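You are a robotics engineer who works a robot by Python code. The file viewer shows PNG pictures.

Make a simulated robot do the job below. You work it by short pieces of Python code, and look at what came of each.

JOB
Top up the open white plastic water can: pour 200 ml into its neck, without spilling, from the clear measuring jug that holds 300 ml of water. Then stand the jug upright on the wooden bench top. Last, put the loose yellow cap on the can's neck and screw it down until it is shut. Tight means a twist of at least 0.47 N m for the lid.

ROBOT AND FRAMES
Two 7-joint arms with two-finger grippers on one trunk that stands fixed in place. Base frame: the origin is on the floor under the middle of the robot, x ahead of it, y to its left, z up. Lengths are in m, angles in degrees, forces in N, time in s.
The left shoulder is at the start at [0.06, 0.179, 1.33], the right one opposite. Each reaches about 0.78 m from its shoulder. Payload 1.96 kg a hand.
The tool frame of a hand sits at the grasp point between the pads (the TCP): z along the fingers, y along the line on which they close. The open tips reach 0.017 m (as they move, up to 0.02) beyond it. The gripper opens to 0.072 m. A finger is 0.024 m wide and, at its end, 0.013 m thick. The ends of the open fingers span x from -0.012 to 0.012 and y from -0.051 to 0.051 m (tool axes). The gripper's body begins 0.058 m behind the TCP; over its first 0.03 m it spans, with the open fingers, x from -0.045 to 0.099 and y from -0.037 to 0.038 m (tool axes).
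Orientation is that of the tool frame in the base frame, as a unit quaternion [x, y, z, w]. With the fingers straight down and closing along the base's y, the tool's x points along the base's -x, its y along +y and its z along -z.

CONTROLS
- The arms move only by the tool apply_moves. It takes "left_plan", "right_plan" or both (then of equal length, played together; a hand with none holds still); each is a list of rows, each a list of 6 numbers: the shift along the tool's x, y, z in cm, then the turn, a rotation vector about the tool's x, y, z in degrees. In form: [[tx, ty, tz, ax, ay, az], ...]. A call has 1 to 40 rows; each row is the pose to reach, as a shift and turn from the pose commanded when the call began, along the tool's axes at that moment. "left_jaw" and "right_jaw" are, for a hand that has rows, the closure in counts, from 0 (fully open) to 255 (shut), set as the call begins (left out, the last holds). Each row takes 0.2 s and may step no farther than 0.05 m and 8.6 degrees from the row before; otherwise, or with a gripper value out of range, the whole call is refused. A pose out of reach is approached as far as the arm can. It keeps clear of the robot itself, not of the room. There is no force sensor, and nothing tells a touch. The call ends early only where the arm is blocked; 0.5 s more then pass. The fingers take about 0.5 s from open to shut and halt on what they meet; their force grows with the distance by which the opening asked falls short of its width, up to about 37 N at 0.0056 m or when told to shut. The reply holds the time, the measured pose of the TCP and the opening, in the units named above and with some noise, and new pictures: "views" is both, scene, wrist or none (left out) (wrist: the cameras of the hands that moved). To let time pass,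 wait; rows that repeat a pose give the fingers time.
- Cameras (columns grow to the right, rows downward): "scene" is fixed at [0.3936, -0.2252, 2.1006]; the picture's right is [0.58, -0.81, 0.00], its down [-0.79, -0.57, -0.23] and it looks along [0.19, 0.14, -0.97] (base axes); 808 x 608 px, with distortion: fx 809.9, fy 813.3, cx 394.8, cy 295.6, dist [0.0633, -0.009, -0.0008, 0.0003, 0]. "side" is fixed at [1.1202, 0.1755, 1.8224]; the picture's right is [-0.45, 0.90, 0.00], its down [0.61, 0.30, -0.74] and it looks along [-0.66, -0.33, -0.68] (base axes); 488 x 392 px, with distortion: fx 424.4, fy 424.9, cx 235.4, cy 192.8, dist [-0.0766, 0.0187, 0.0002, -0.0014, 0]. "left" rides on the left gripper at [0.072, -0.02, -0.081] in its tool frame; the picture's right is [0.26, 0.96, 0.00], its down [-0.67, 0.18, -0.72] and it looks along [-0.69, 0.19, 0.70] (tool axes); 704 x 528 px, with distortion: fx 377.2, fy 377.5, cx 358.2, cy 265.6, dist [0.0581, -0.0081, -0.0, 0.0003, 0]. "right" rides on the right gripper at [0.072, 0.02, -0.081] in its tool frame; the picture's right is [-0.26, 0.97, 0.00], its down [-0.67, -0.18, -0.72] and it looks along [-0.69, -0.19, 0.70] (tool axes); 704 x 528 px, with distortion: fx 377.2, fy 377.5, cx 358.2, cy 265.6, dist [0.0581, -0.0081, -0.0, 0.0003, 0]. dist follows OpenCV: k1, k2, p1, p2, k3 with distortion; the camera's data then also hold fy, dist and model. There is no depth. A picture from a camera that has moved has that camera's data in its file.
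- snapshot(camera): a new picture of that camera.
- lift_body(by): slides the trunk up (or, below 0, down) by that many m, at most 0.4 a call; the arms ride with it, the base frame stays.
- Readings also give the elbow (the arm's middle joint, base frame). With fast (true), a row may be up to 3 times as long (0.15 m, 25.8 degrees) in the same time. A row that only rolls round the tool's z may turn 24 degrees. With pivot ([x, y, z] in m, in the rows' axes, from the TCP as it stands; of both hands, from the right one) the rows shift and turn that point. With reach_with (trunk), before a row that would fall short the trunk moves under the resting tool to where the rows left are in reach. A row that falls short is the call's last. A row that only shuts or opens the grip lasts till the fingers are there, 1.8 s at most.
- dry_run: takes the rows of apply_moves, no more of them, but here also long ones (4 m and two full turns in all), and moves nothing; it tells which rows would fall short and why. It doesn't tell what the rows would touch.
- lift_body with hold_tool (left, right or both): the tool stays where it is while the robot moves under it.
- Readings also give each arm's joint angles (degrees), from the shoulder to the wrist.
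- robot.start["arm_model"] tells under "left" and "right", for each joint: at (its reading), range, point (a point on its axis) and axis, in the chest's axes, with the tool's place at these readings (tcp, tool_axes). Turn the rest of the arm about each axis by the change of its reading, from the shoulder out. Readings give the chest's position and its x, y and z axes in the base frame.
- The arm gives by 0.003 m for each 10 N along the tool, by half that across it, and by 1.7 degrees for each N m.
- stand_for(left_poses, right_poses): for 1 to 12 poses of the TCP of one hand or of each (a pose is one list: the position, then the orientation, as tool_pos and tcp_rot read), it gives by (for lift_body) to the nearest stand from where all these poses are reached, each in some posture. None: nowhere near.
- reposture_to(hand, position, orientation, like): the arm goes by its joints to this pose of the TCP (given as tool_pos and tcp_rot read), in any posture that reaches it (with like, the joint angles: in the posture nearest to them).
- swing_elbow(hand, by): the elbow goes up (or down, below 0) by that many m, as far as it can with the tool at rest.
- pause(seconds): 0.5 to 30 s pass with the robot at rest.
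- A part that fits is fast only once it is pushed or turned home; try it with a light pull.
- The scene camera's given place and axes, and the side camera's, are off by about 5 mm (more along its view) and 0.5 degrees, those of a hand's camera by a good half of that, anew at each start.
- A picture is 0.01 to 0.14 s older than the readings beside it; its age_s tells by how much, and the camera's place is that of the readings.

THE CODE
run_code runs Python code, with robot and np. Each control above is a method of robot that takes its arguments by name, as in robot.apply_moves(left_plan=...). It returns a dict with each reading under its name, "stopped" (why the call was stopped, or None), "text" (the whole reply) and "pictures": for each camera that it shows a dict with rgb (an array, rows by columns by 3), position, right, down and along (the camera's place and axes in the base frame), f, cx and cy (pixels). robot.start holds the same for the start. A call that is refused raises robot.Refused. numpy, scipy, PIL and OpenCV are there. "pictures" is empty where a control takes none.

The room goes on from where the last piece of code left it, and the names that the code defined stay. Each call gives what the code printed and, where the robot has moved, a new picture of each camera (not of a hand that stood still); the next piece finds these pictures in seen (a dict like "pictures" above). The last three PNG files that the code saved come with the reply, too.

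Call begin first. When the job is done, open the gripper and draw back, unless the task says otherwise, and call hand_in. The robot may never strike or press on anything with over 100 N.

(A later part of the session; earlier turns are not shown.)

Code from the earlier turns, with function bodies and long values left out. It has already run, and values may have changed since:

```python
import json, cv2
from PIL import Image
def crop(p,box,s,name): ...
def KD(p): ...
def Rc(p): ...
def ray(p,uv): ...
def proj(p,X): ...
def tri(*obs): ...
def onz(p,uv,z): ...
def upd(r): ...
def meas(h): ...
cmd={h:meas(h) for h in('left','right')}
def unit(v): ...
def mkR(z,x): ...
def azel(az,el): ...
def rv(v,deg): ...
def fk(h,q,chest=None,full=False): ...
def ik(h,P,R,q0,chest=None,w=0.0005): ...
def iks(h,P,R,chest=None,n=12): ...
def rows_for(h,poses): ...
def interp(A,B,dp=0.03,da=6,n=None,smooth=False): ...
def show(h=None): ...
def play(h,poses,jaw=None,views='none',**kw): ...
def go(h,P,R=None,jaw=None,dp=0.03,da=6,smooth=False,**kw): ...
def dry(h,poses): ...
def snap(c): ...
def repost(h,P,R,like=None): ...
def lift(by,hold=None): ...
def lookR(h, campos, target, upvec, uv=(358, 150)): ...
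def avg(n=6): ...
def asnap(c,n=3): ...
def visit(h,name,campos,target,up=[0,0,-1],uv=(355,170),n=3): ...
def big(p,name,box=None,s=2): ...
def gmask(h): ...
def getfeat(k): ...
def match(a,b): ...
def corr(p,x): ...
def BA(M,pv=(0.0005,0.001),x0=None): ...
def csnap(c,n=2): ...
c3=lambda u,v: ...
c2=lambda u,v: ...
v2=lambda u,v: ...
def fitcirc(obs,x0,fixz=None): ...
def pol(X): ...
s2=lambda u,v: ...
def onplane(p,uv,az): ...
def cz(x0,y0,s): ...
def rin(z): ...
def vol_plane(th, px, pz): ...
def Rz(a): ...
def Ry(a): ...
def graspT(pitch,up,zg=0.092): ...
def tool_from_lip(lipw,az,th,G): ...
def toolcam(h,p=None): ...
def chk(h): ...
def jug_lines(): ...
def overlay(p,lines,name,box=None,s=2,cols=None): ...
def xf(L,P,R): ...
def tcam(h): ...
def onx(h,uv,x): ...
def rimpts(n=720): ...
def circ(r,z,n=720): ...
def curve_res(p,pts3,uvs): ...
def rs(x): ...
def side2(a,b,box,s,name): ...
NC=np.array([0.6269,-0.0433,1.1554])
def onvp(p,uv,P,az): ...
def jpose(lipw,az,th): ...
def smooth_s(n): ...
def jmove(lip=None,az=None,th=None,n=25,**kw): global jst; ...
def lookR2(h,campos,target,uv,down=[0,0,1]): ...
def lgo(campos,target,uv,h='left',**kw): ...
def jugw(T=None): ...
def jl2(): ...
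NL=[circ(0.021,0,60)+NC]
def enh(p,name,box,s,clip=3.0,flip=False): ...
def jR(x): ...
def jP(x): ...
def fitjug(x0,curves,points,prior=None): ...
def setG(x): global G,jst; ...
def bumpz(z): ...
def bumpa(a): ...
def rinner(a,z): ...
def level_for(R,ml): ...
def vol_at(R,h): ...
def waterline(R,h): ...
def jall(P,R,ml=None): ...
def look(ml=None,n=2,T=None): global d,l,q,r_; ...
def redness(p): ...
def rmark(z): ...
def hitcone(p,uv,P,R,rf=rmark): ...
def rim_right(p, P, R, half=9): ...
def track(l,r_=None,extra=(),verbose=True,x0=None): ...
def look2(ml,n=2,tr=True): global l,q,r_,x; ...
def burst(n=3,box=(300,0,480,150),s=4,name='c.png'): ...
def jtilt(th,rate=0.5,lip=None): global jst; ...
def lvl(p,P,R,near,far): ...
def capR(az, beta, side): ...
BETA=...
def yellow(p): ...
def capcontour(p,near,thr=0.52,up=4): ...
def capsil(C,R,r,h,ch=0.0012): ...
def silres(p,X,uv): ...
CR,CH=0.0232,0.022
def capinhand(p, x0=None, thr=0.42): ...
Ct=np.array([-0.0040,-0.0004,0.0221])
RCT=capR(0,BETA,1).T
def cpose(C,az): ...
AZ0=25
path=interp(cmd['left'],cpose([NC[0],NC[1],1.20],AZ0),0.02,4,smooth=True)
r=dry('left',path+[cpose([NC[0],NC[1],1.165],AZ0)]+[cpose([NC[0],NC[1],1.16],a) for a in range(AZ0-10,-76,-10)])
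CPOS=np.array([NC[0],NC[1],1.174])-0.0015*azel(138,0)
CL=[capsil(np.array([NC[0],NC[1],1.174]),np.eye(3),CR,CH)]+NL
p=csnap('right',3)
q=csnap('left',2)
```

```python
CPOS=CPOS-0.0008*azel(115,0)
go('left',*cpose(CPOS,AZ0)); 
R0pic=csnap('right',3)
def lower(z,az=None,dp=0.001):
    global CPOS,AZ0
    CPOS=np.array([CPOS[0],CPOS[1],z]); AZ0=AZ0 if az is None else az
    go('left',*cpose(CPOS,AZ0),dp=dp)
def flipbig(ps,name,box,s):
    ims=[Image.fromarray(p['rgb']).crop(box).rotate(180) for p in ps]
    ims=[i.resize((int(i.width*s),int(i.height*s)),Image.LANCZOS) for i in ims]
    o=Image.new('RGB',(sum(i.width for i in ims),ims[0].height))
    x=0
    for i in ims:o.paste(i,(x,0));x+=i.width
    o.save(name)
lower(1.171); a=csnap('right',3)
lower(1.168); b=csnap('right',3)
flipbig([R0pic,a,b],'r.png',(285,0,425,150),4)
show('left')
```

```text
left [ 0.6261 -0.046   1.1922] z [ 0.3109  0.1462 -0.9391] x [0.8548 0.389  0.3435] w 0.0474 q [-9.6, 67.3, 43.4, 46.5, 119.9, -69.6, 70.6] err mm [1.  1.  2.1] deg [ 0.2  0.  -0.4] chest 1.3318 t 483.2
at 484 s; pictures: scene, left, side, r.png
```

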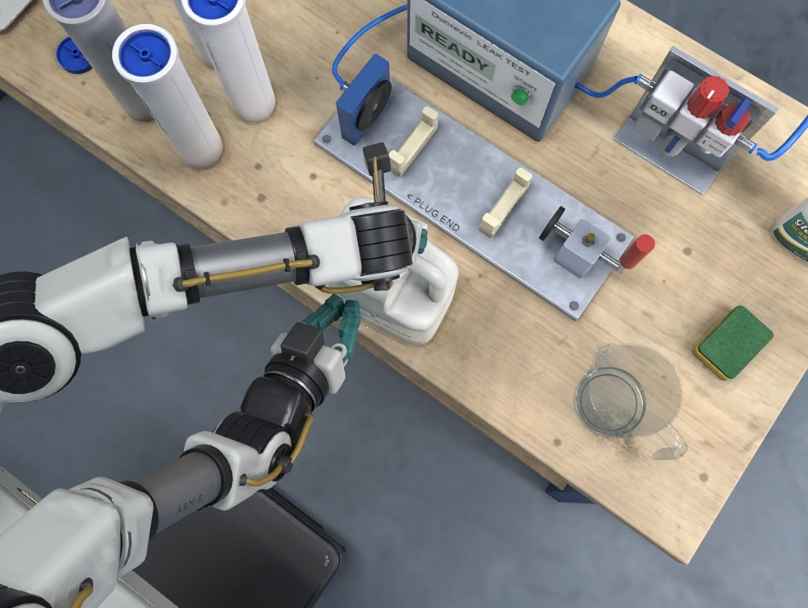

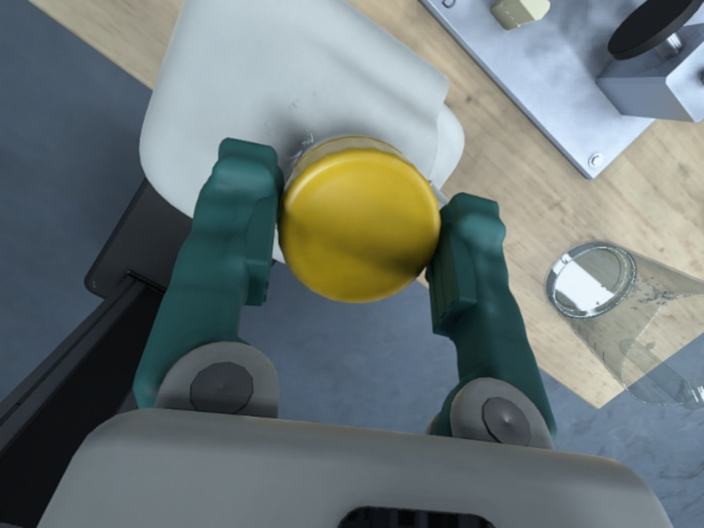

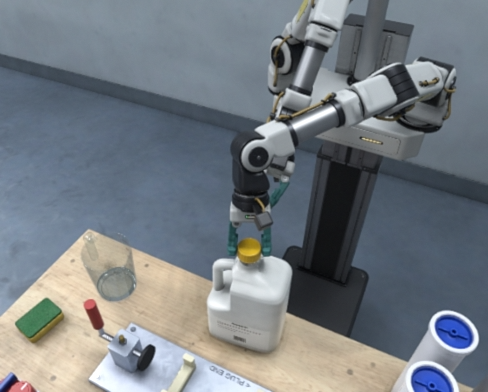

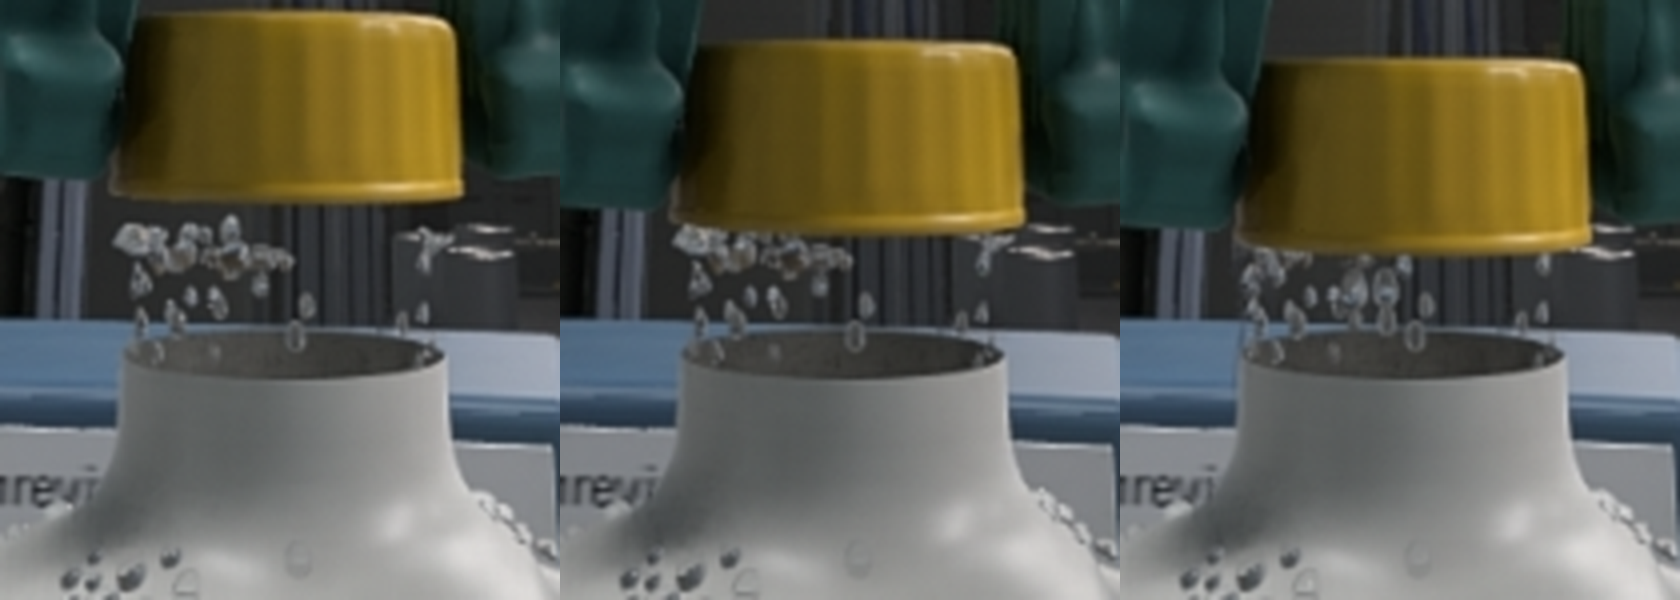

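```python
def capm(p,box=(285,0,425,150)):
    a=p['rgb'].astype(float)
    y=((a[...,0]+a[...,1])/2-a[...,2])/(a.sum(2)/3+8)
    sub=y[box[1]:box[3],box[0]:box[2]]
    cols=sub[:,45:85].mean(1)
    idx=np.where(cols>0.5)[0]
    def edge(v,i,d,t):
        j=i+d
        return i+d*(v[i]-t)/(v[i]-v[j]+1e-9)
    t=0.5
    r0=edge(cols,idx[0],-1,t);r1=edge(cols,idx[-1],1,t) if idx[-1]<len(cols)-1 else np.nan
    row=sub[int(r0)+4:int(r0)+9].mean(0)
    j=np.where(row>0.45)[0]
    return np.round([r0+box[1],r1+box[1],edge(row,j[0],-1,.45)+box[0],edge(row,j[-1],1,.45)+box[0]],2)
def shiftof(p,q,box):
    A=cv2.cvtColor(p['rgb'],cv2.COLOR_RGB2GRAY).astype(np.float32)[box[1]:box[3],box[0]:box[2]]
    B=cv2.cvtColor(q['rgb'],cv2.COLOR_RGB2GRAY).astype(np.float32)[box[1]:box[3],box[0]:box[2]]
    w=np.eye(2,3,dtype=np.float32)
    try: cv2.findTransformECC(A,B,w,cv2.MOTION_TRANSLATION,(3,100,1e-6),None,3)
    except Exception as e: return None
    return np.round(w[:,2],2)
import cv2
for q in (R0pic,a,b): print(capm(q),shiftof(R0pic,q,(280,0,430,40)))
CPOS=CPOS+0.0004*azel(98,0)
lower(1.166); c=csnap('right',3);print(capm(c),shiftof(R0pic,c,(280,0,430,40)))
lower(1.164); d=csnap('right',3);print(capm(d),shiftof(R0pic,d,(280,0,430,40)))
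flipbig([b,c,d],'r.png',(285,0,425,150),4)
show('left')
```

```text
[ 99.13 146.35 307.82 393.2 ] [-0. -0.]
[ 91.09 139.08 307.3  392.47] [0.1  0.05]
[ 86.21 134.77 306.57 391.94] [0.05 0.02]
[ 81.3  130.49 307.86 392.67] [ 0.12 -0.01]
[ 76.89 126.16 308.91 394.41] [0.11 0.01]
left [ 0.6261 -0.0437  1.1883] z [ 0.3109  0.1462 -0.9391] x [0.8548 0.389  0.3435] w 0.0474 q [-9.3, 67.5, 43.3, 46.9, 119.7, -69.1, 70.7] err mm [1.1 2.9 2.2] deg [ 0.2  0.  -0.4] chest 1.3318 t 486.6
at 487 s; pictures: scene, left, side, r.png
```

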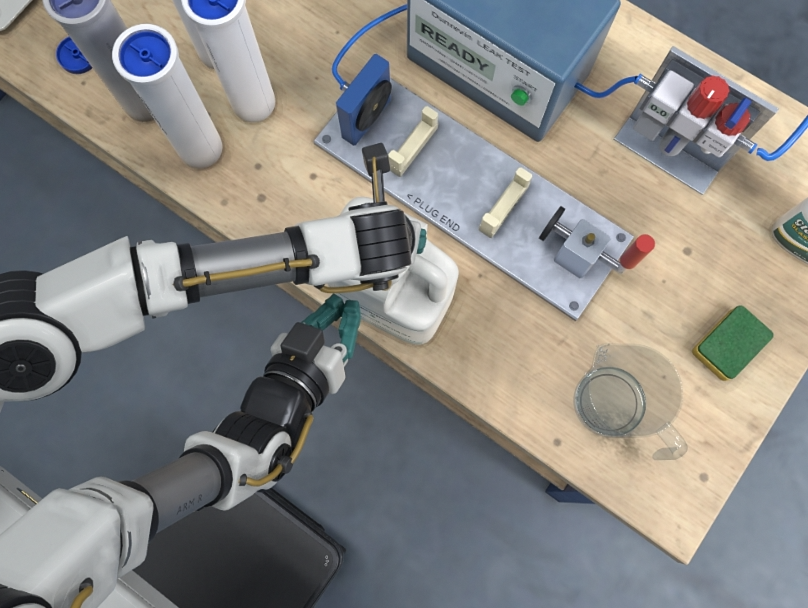

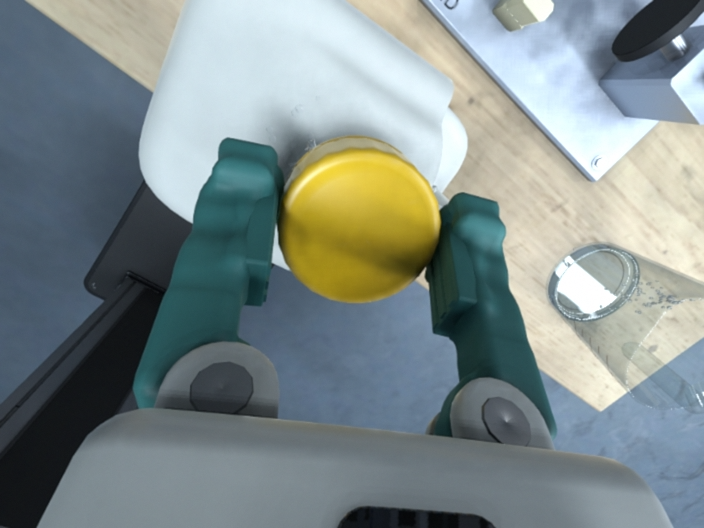

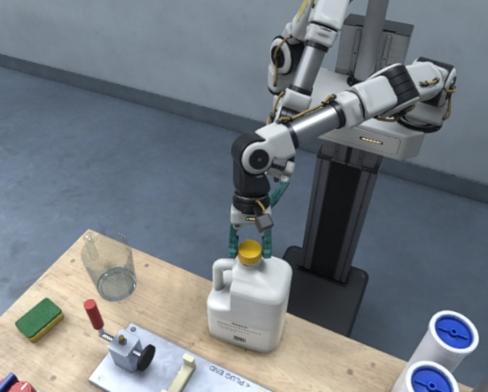

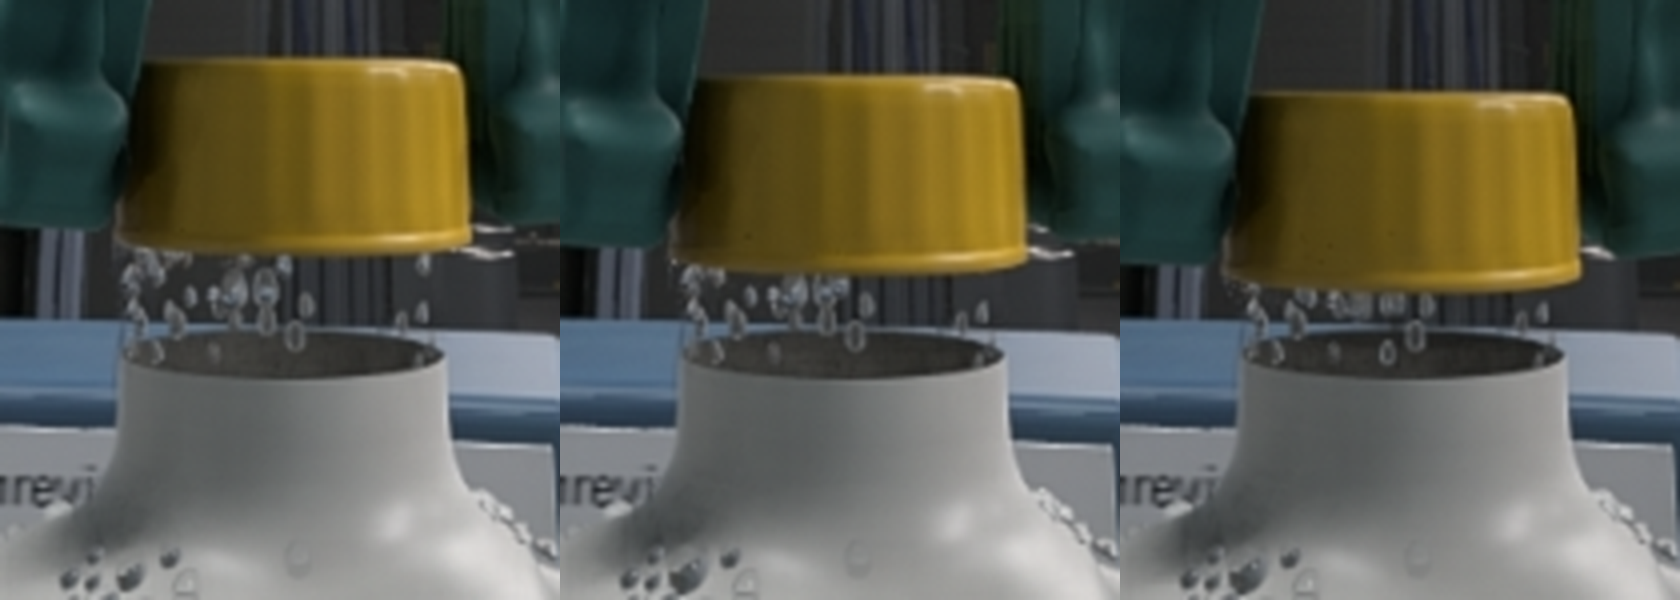

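```python
ps=[d];last=capm(d)
for z in (1.162,1.160,1.158,1.156):
    lower(z); e=csnap('right',3);m=capm(e);s=shiftof(R0pic,e,(280,0,430,40));print(z,m,s,np.round(m[1]-last[1],2));ps.append(e)
    if abs(s).max()>0.6 or last[1]-m[1]<2.0: break
    last=m
flipbig(ps[-3:],'r.png',(285,0,425,150),4)
show('left')
```

```text
1.162 [ 73.14 124.1  307.86 393.51] [ 0.1 -0. ] -2.06
1.16 [ 67.28 119.   307.64 393.07] [ 0.04 -0.05] -5.1
1.158 [ 61.82 116.15 308.75 390.48] [-0.06 -0.13] -2.85
1.156 [ 56.76 111.84 309.43 390.69] [-0.13 -0.16] -4.31
left [ 0.6249 -0.0442  1.1803] z [ 0.3109  0.1462 -0.9391] x [0.8548 0.389  0.3435] w 0.0474 q [-9.6, 68.3, 43.1, 46.8, 119.4, -68.4, 71.1] err mm [-0.1  2.4  2.2] deg [ 0.2  0.  -0.4] chest 1.3318 t 493.1
at 494 s; pictures: scene, left, side, r.png
```

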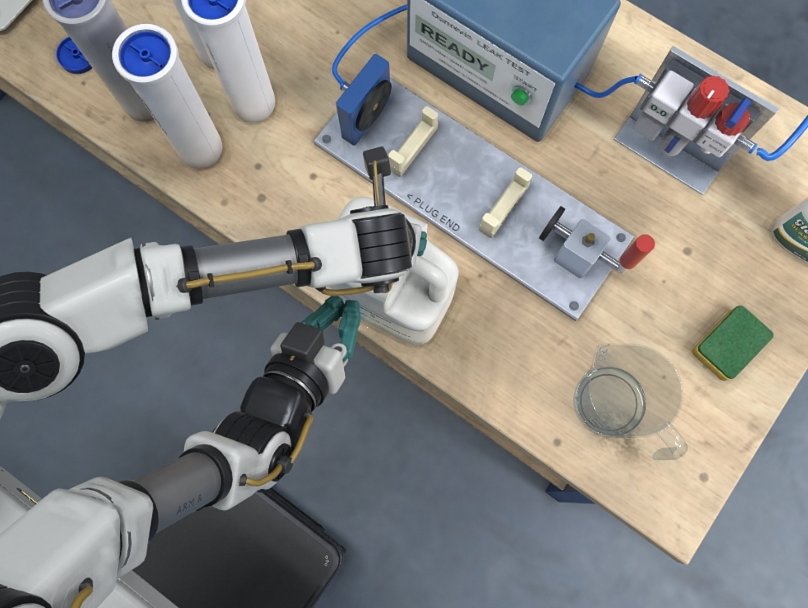

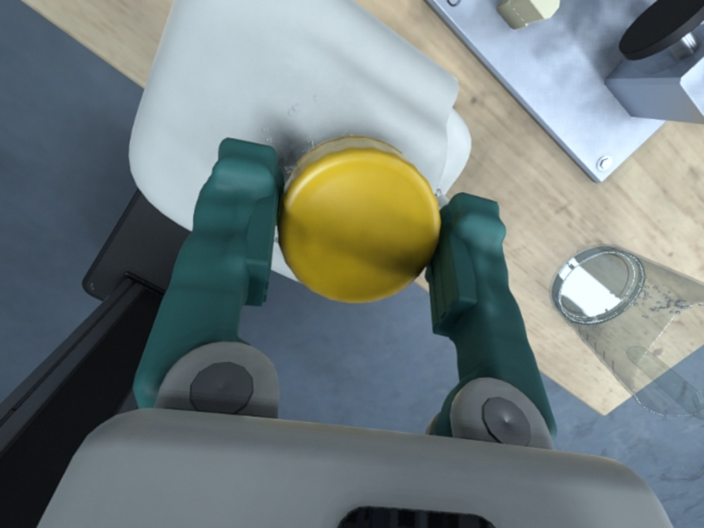

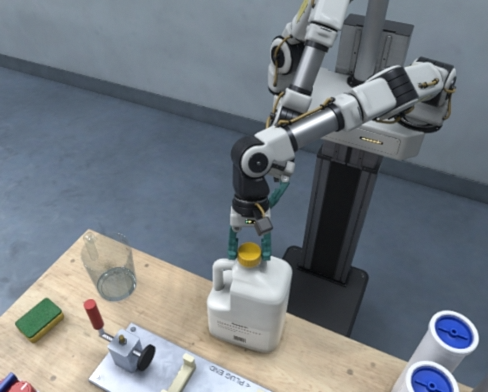

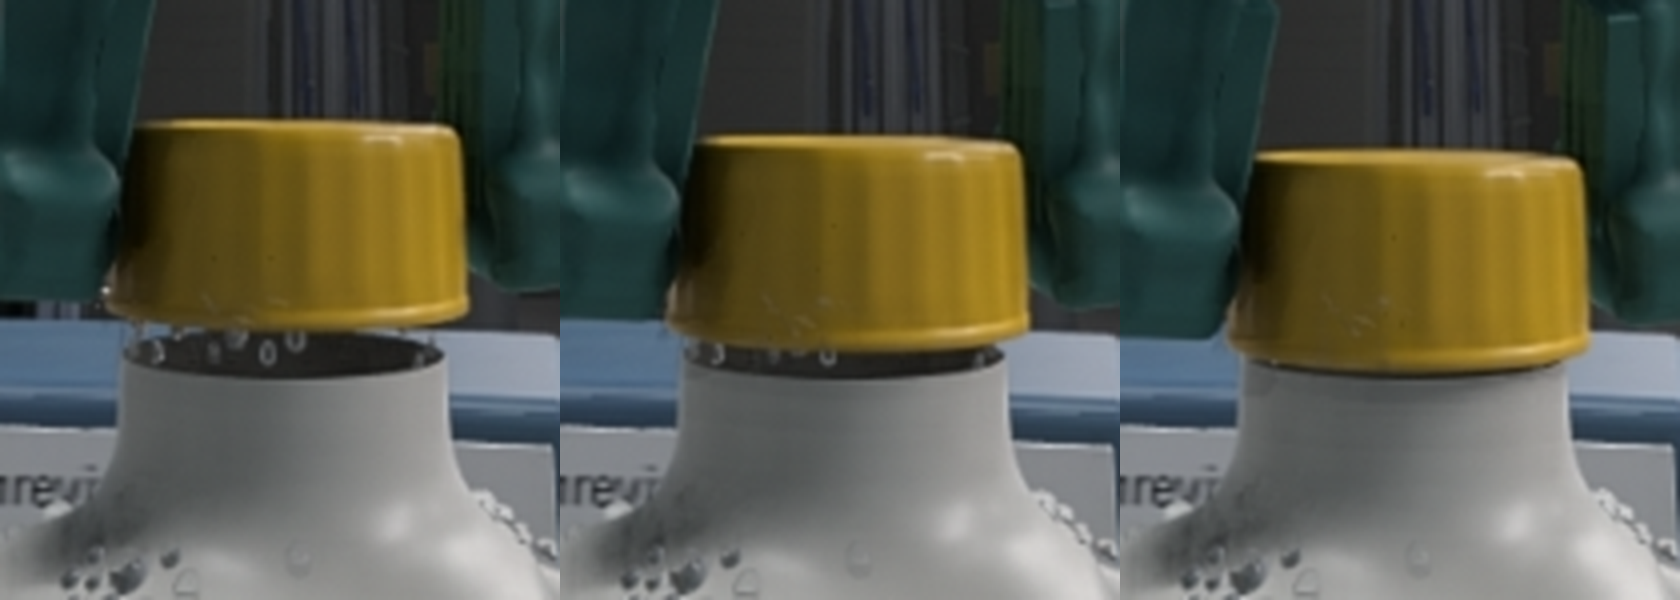

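```python
ps=[e];last=capm(e)
for z in (1.1545,1.153,1.1515,1.150):
    lower(z); e=csnap('right',3);m=capm(e);s=shiftof(R0pic,e,(280,0,430,30));print(z,m,s,np.round(m[:2]-last[:2],2));ps.append(e)
    if abs(s).max()>0.7 or (last[:2]-m[:2]).mean()<1.3: break
    last=m
flipbig(ps[-3:],'r.png',(285,0,425,150),4)
show('left')
```

```text
1.1545 [ 54.94 109.33 310.28 392.53] [0.07 0.09] [-1.82 -2.51]
1.153 [ 50.7  106.6  309.18 392.23] [-0.29 -0.04] [-4.24 -2.73]
1.1515 [ 46.55 103.07 310.45 393.37] [0.08 0.11] [-4.15 -3.53]
1.15 [ 46.   102.99 310.89 391.67] [-0.35 -0.28] [-0.55 -0.08]
left [ 0.6233 -0.0447  1.1751] z [ 0.3132  0.1446 -0.9386] x [0.8541 0.3892 0.345 ] w 0.0474 q [-9.3, 68.5, 42.9, 47.5, 119.2, -67.7, 71.6] err mm [-1.7  1.9  3. ] deg [ 0.2 -0.1 -0.5] chest 1.3319 t 497.6
at 498 s; pictures: scene, left, side, r.png
```

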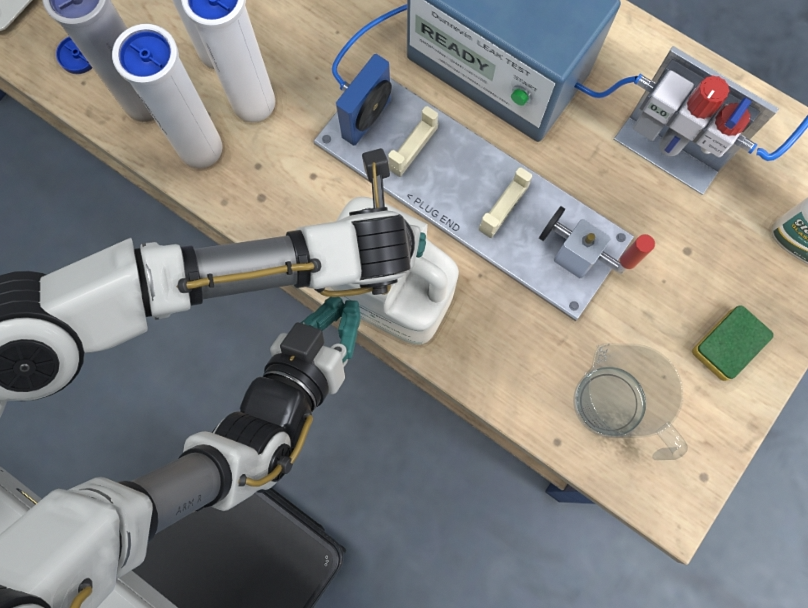

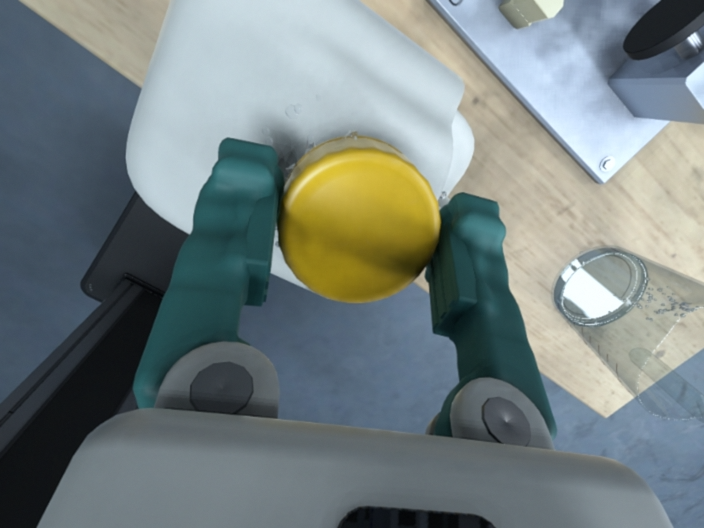

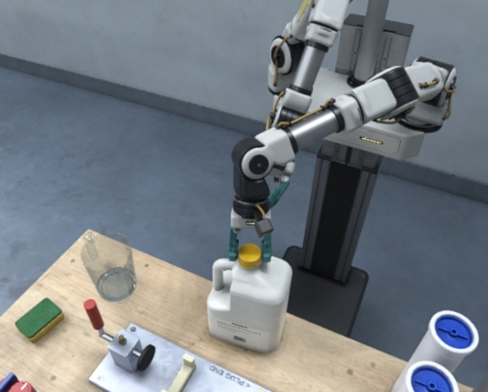

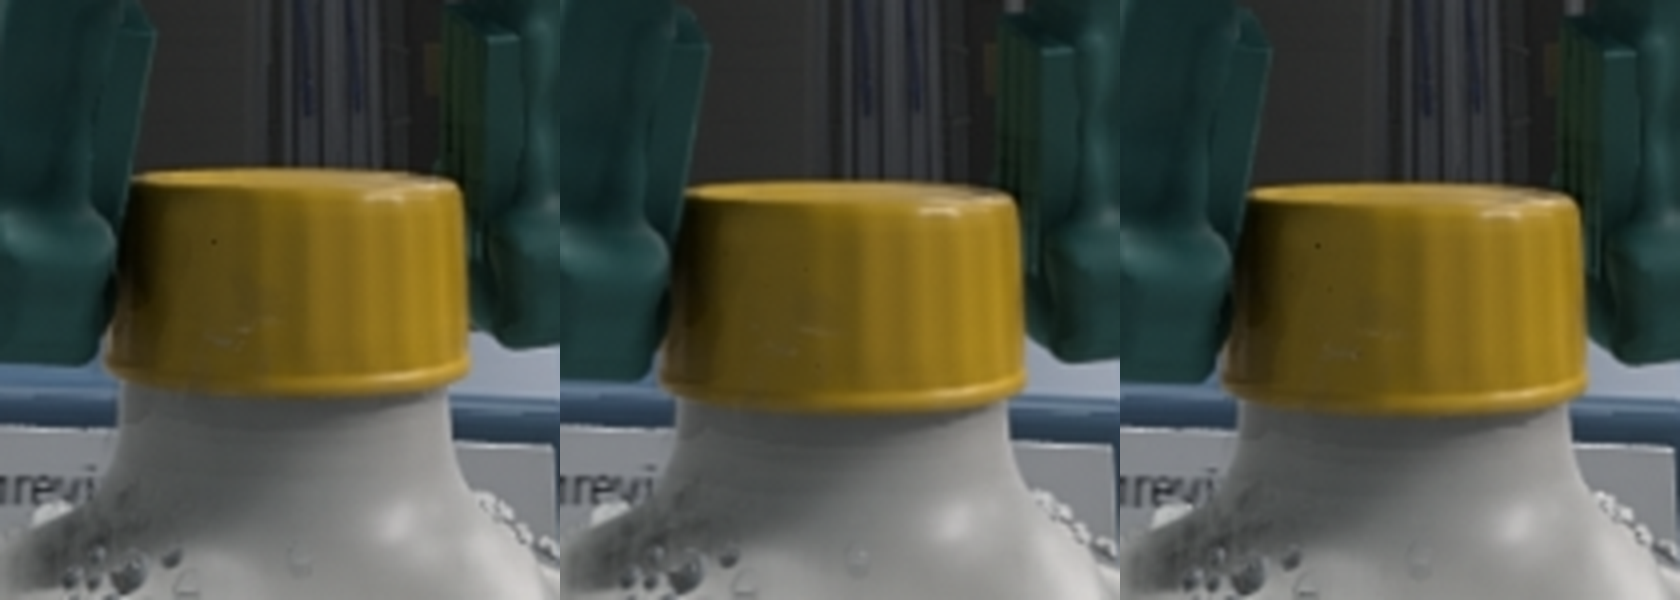

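```python
Sseat=e
lower(1.149); e=csnap('right',3);print(capm(e),shiftof(R0pic,e,(280,0,430,30)))
ps=[e]
def turn(az,z=None,da=3):
    global CPOS,AZ0
    z=CPOS[2] if z is None else z
    n=int(max(1,np.ceil(abs(az-AZ0)/da)))
    poses=[cpose([CPOS[0],CPOS[1],CPOS[2]+(z-CPOS[2])*s],AZ0+(az-AZ0)*s) for s in np.arange(1,n+1)/n]
    r=play('left',poses);CPOS=np.array([CPOS[0],CPOS[1],z]);AZ0=az;return r
for az in (15,0,-15):
    turn(az); e=csnap('right',3);ps.append(e);s=shiftof(R0pic,e,(280,0,430,30));print(az,capm(e),s);show('left')
    if s is None or abs(s).max()>4: break
flipbig(ps[-3:],'r.png',(285,0,425,150),4)
```

```text
[ 46.36 103.12 309.87 393.31] [-0.31 -0.05]
15 [ 45.94 104.1  310.93 393.18] [-0.28  0.12]
left [ 0.6231 -0.0443  1.175 ] z [ 0.3354  0.0903 -0.9377] x [0.905  0.2456 0.3474] w 0.0474 q [-6.0, 66.8, 44.9, 52.8, 118.5, -63.5, 64.0] err mm [-1.6  1.7  3.9] deg [ 0.1 -0.3  0.2] chest 1.3309 t 499.1
0 [ 45.   103.28 312.41 393.17] [-0.65 -0.33]
left [ 0.6251 -0.0426  1.1748] z [ 0.3485 -0.0066 -0.9373] x [ 0.9373 -0.0029  0.3485] w 0.0474 q [-0.9, 65.8, 48.7, 58.3, 118.2, -58.3, 49.5] err mm [0.6 2.4 3.7] deg [-0.3 -0.4 -0.3] chest 1.331 t 501.1
-15 [ 45.46 103.08 311.5  394.52] [-1.73 -0.9 ]
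left [ 0.6249 -0.0428  1.1748] z [ 0.3313 -0.0935 -0.9389] x [ 0.9068 -0.2432  0.3442] w 0.0474 q [3.6, 66.5, 53.2, 60.8, 118.9, -55.7, 33.0] err mm [0.4 1.2 3.7] deg [-0.3 -0.1 -0.1] chest 1.3319 t 502.6
at 503 s; pictures: scene, left, side, r.png
```

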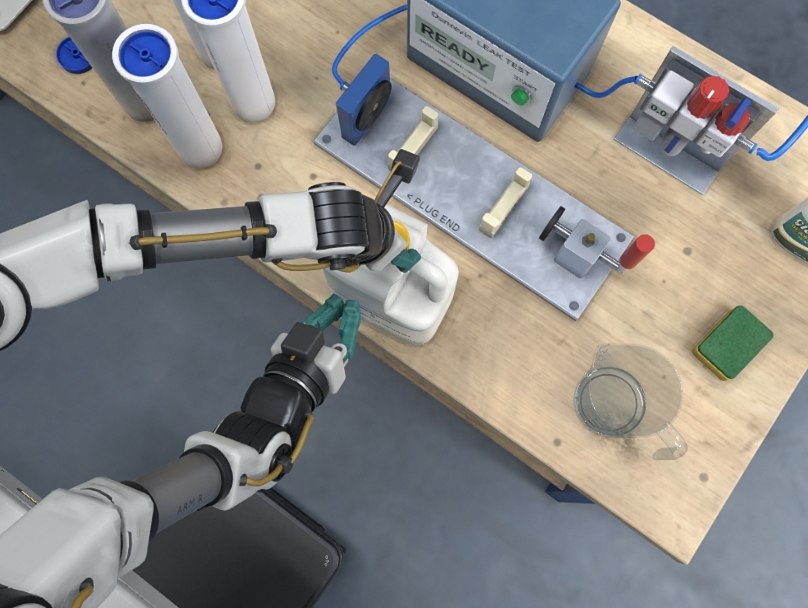

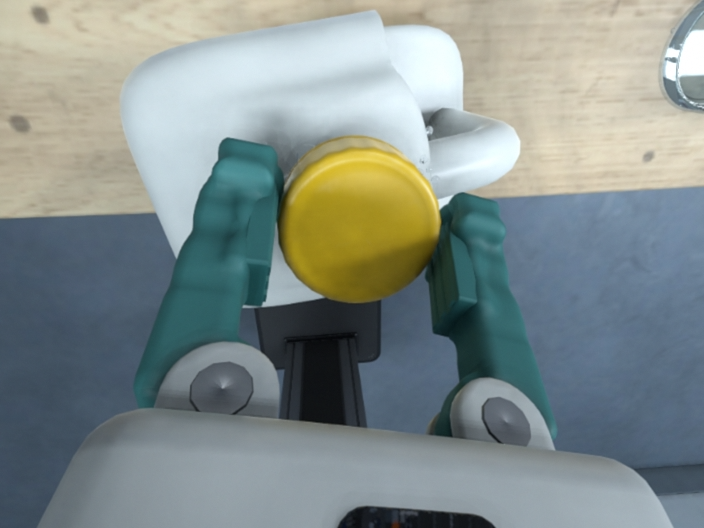

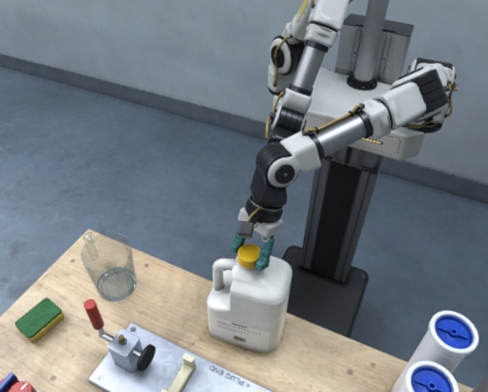

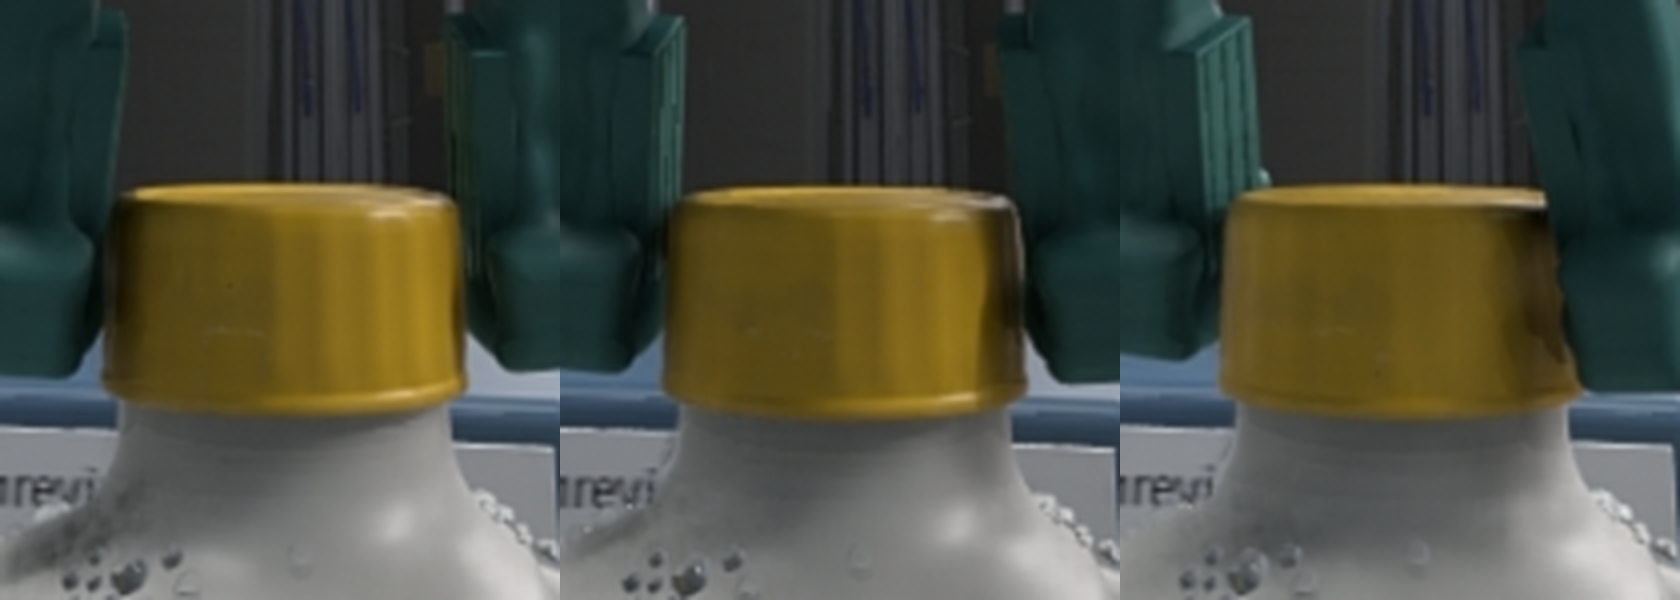

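```python
ps=[]
for az in (-35,-55,-75):
    turn(az); e=csnap('right',3);ps.append(e);s=shiftof(R0pic,e,(280,0,430,30));print(az,capm(e),s);show('left')
flipbig(ps[-3:],'r.png',(285,0,425,150),4)
```

```text
-35 [ 44.71 101.2  326.08 394.92] [-1.06 -0.59]
left [ 0.6238 -0.0403  1.175 ] z [ 0.2792 -0.2016 -0.9388] x [ 0.7696 -0.5377  0.3443] w 0.0474 q [7.8, 70.0, 59.6, 59.6, 120.7, -56.1, 8.4] err mm [-1.2  2.5  3.9] deg [-0.3  0.  -0. ] chest 1.3318 t 504.5
Traceback (most recent call last):
  File "code74", line 3, in <module>
    turn(az); e=csnap('right',3);ps.append(e);s=shiftof(R0pic,e,(280,0,430,30));print(az,capm(e),s);show('left')
                                                                                         ~~~~^^^
  File "code70", line 11, in capm
    r0=edge(cols,idx[0],-1,t);r1=edge(cols,idx[-1],1,t) if idx[-1]<len(cols)-1 else np.nan
                 ~~~^^^
IndexError: index 0 is out of bounds for axis 0 with size 0
at 508 s; pictures: scene, left, side
```

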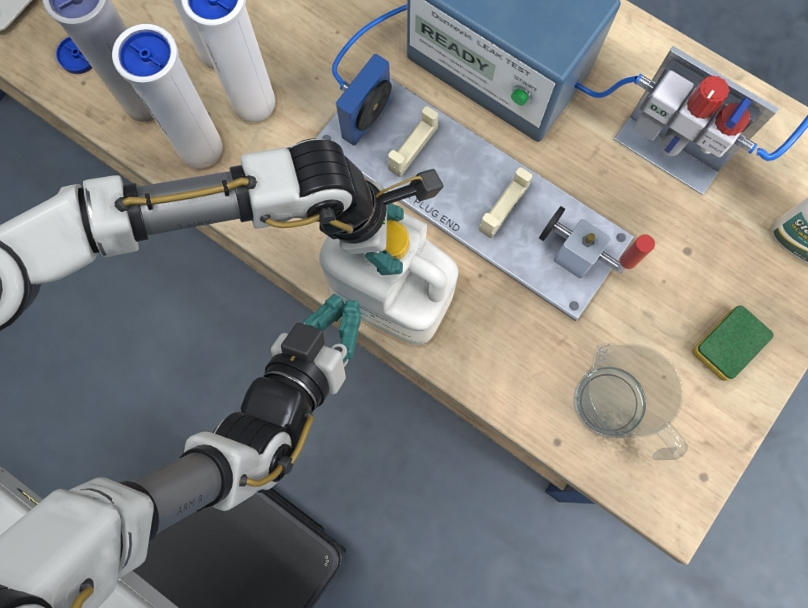

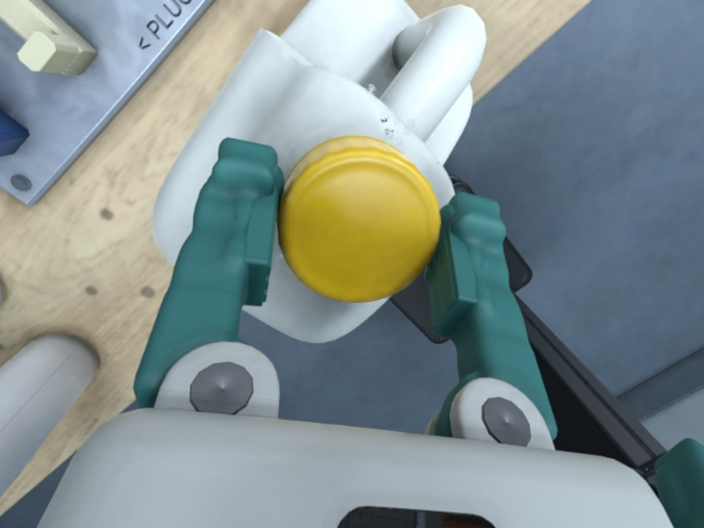

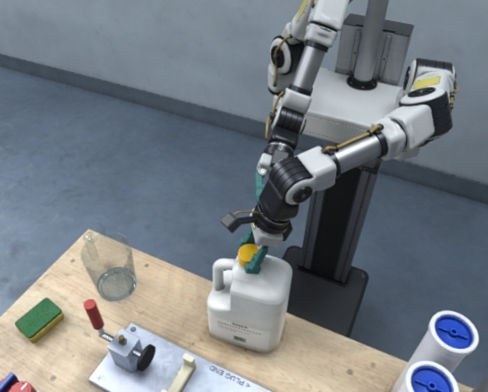

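```python
show('left');print(AZ0,CPOS)
a=e
turn(-75,1.1486); e=csnap('right',3);print(shiftof(R0pic,e,(280,0,430,30)));show('left')
flipbig([Sseat,a,e],'r.png',(285,0,425,150),4)
```

```text
left [ 0.625  -0.0405  1.175 ] z [ 0.1977 -0.2851 -0.9379] x [ 0.5374 -0.7687  0.3469] w 0.0474 q [9.1, 74.7, 65.8, 54.4, 123.0, -60.8, -17.5] err mm [-0.8  1.2  3.9] deg [-0.3 -0.1 -0.1] chest 1.3318 t 506.9
-55 [ 0.6283 -0.0446  1.149 ]
[ 0.17 -0.02]
left [ 0.6258 -0.0394  1.1757] z [ 0.0845 -0.3383 -0.9372] x [ 0.2397 -0.9061  0.3487] w 0.0474 q [6.0, 79.9, 70.9, 42.8, 125.2, -69.8, -44.2] err mm [-1.1  1.7  5. ] deg [-0.5  0.1 -0.3] chest 1.3318 t 509.5
at 510 s; pictures: scene, left, side, r.png
```

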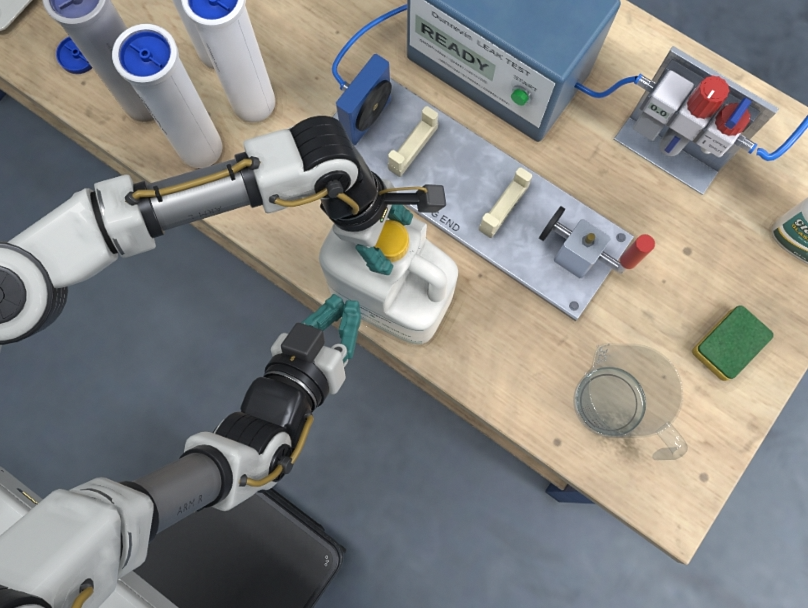

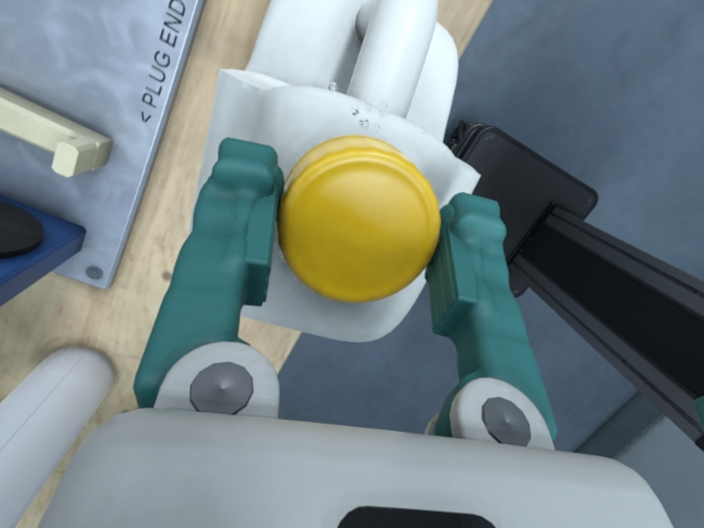

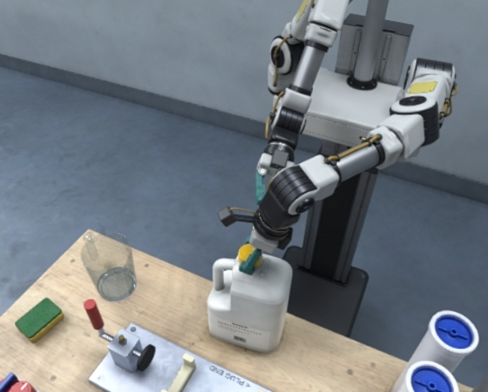

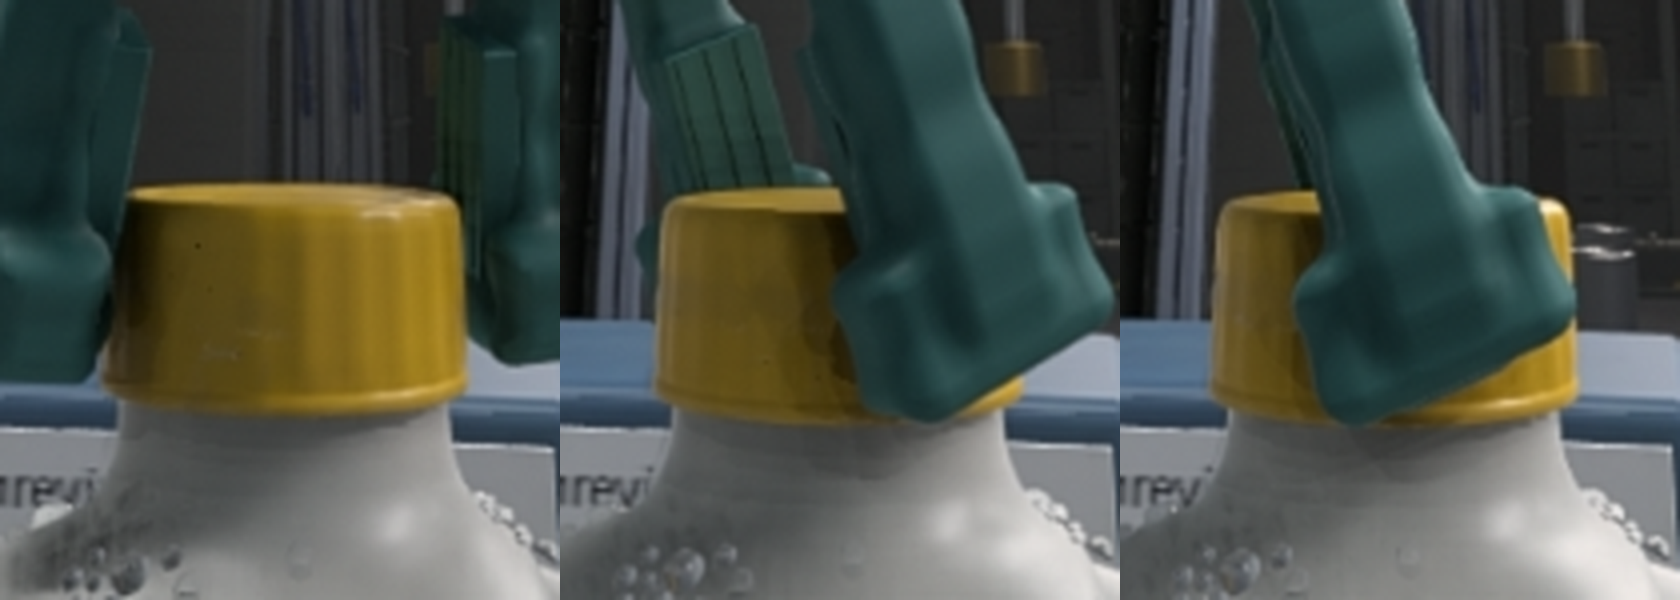

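```python
CPOS=CPOS+np.array([0,-0.001,0.0014]);go('left',*cpose(CPOS,AZ0))
a=csnap('right',3)
play('left',[cmd['left']]*3,jaw=20);show('left')
b=csnap('right',3)
turn(25,da=6);c=csnap('right',3);print(capm(c));show('left')
flipbig([Sseat,b,c],'r.png',(285,0,425,150),4)
L1=csnap('left',3);big(L1,'l.png',(200,60,520,340),3)
```

```text
left [ 0.6257 -0.0385  1.1738] z [ 0.0879 -0.3313 -0.9394] x [ 0.2394 -0.9084  0.3427] w 0.0659 q [5.6, 79.9, 70.7, 42.5, 124.9, -69.8, -44.2] err mm [-1.2  3.6  1.7] deg [-0.  -0.  -0.2] chest 1.3318 t 511.9
[ 43.65 102.01 311.81 394.2 ]
left [ 0.6237 -0.0457  1.173 ] z [ 0.3084  0.1386 -0.9411] x [0.8536 0.3962 0.3381] w 0.0659 q [-9.5, 68.5, 42.5, 47.3, 120.0, -67.5, 71.6] err mm [-1.3  1.9  0.9] deg [-0.3  0.1 -0.2] chest 1.3312 t 515.7
at 516 s; pictures: scene, left, side, r.png, l.png
```

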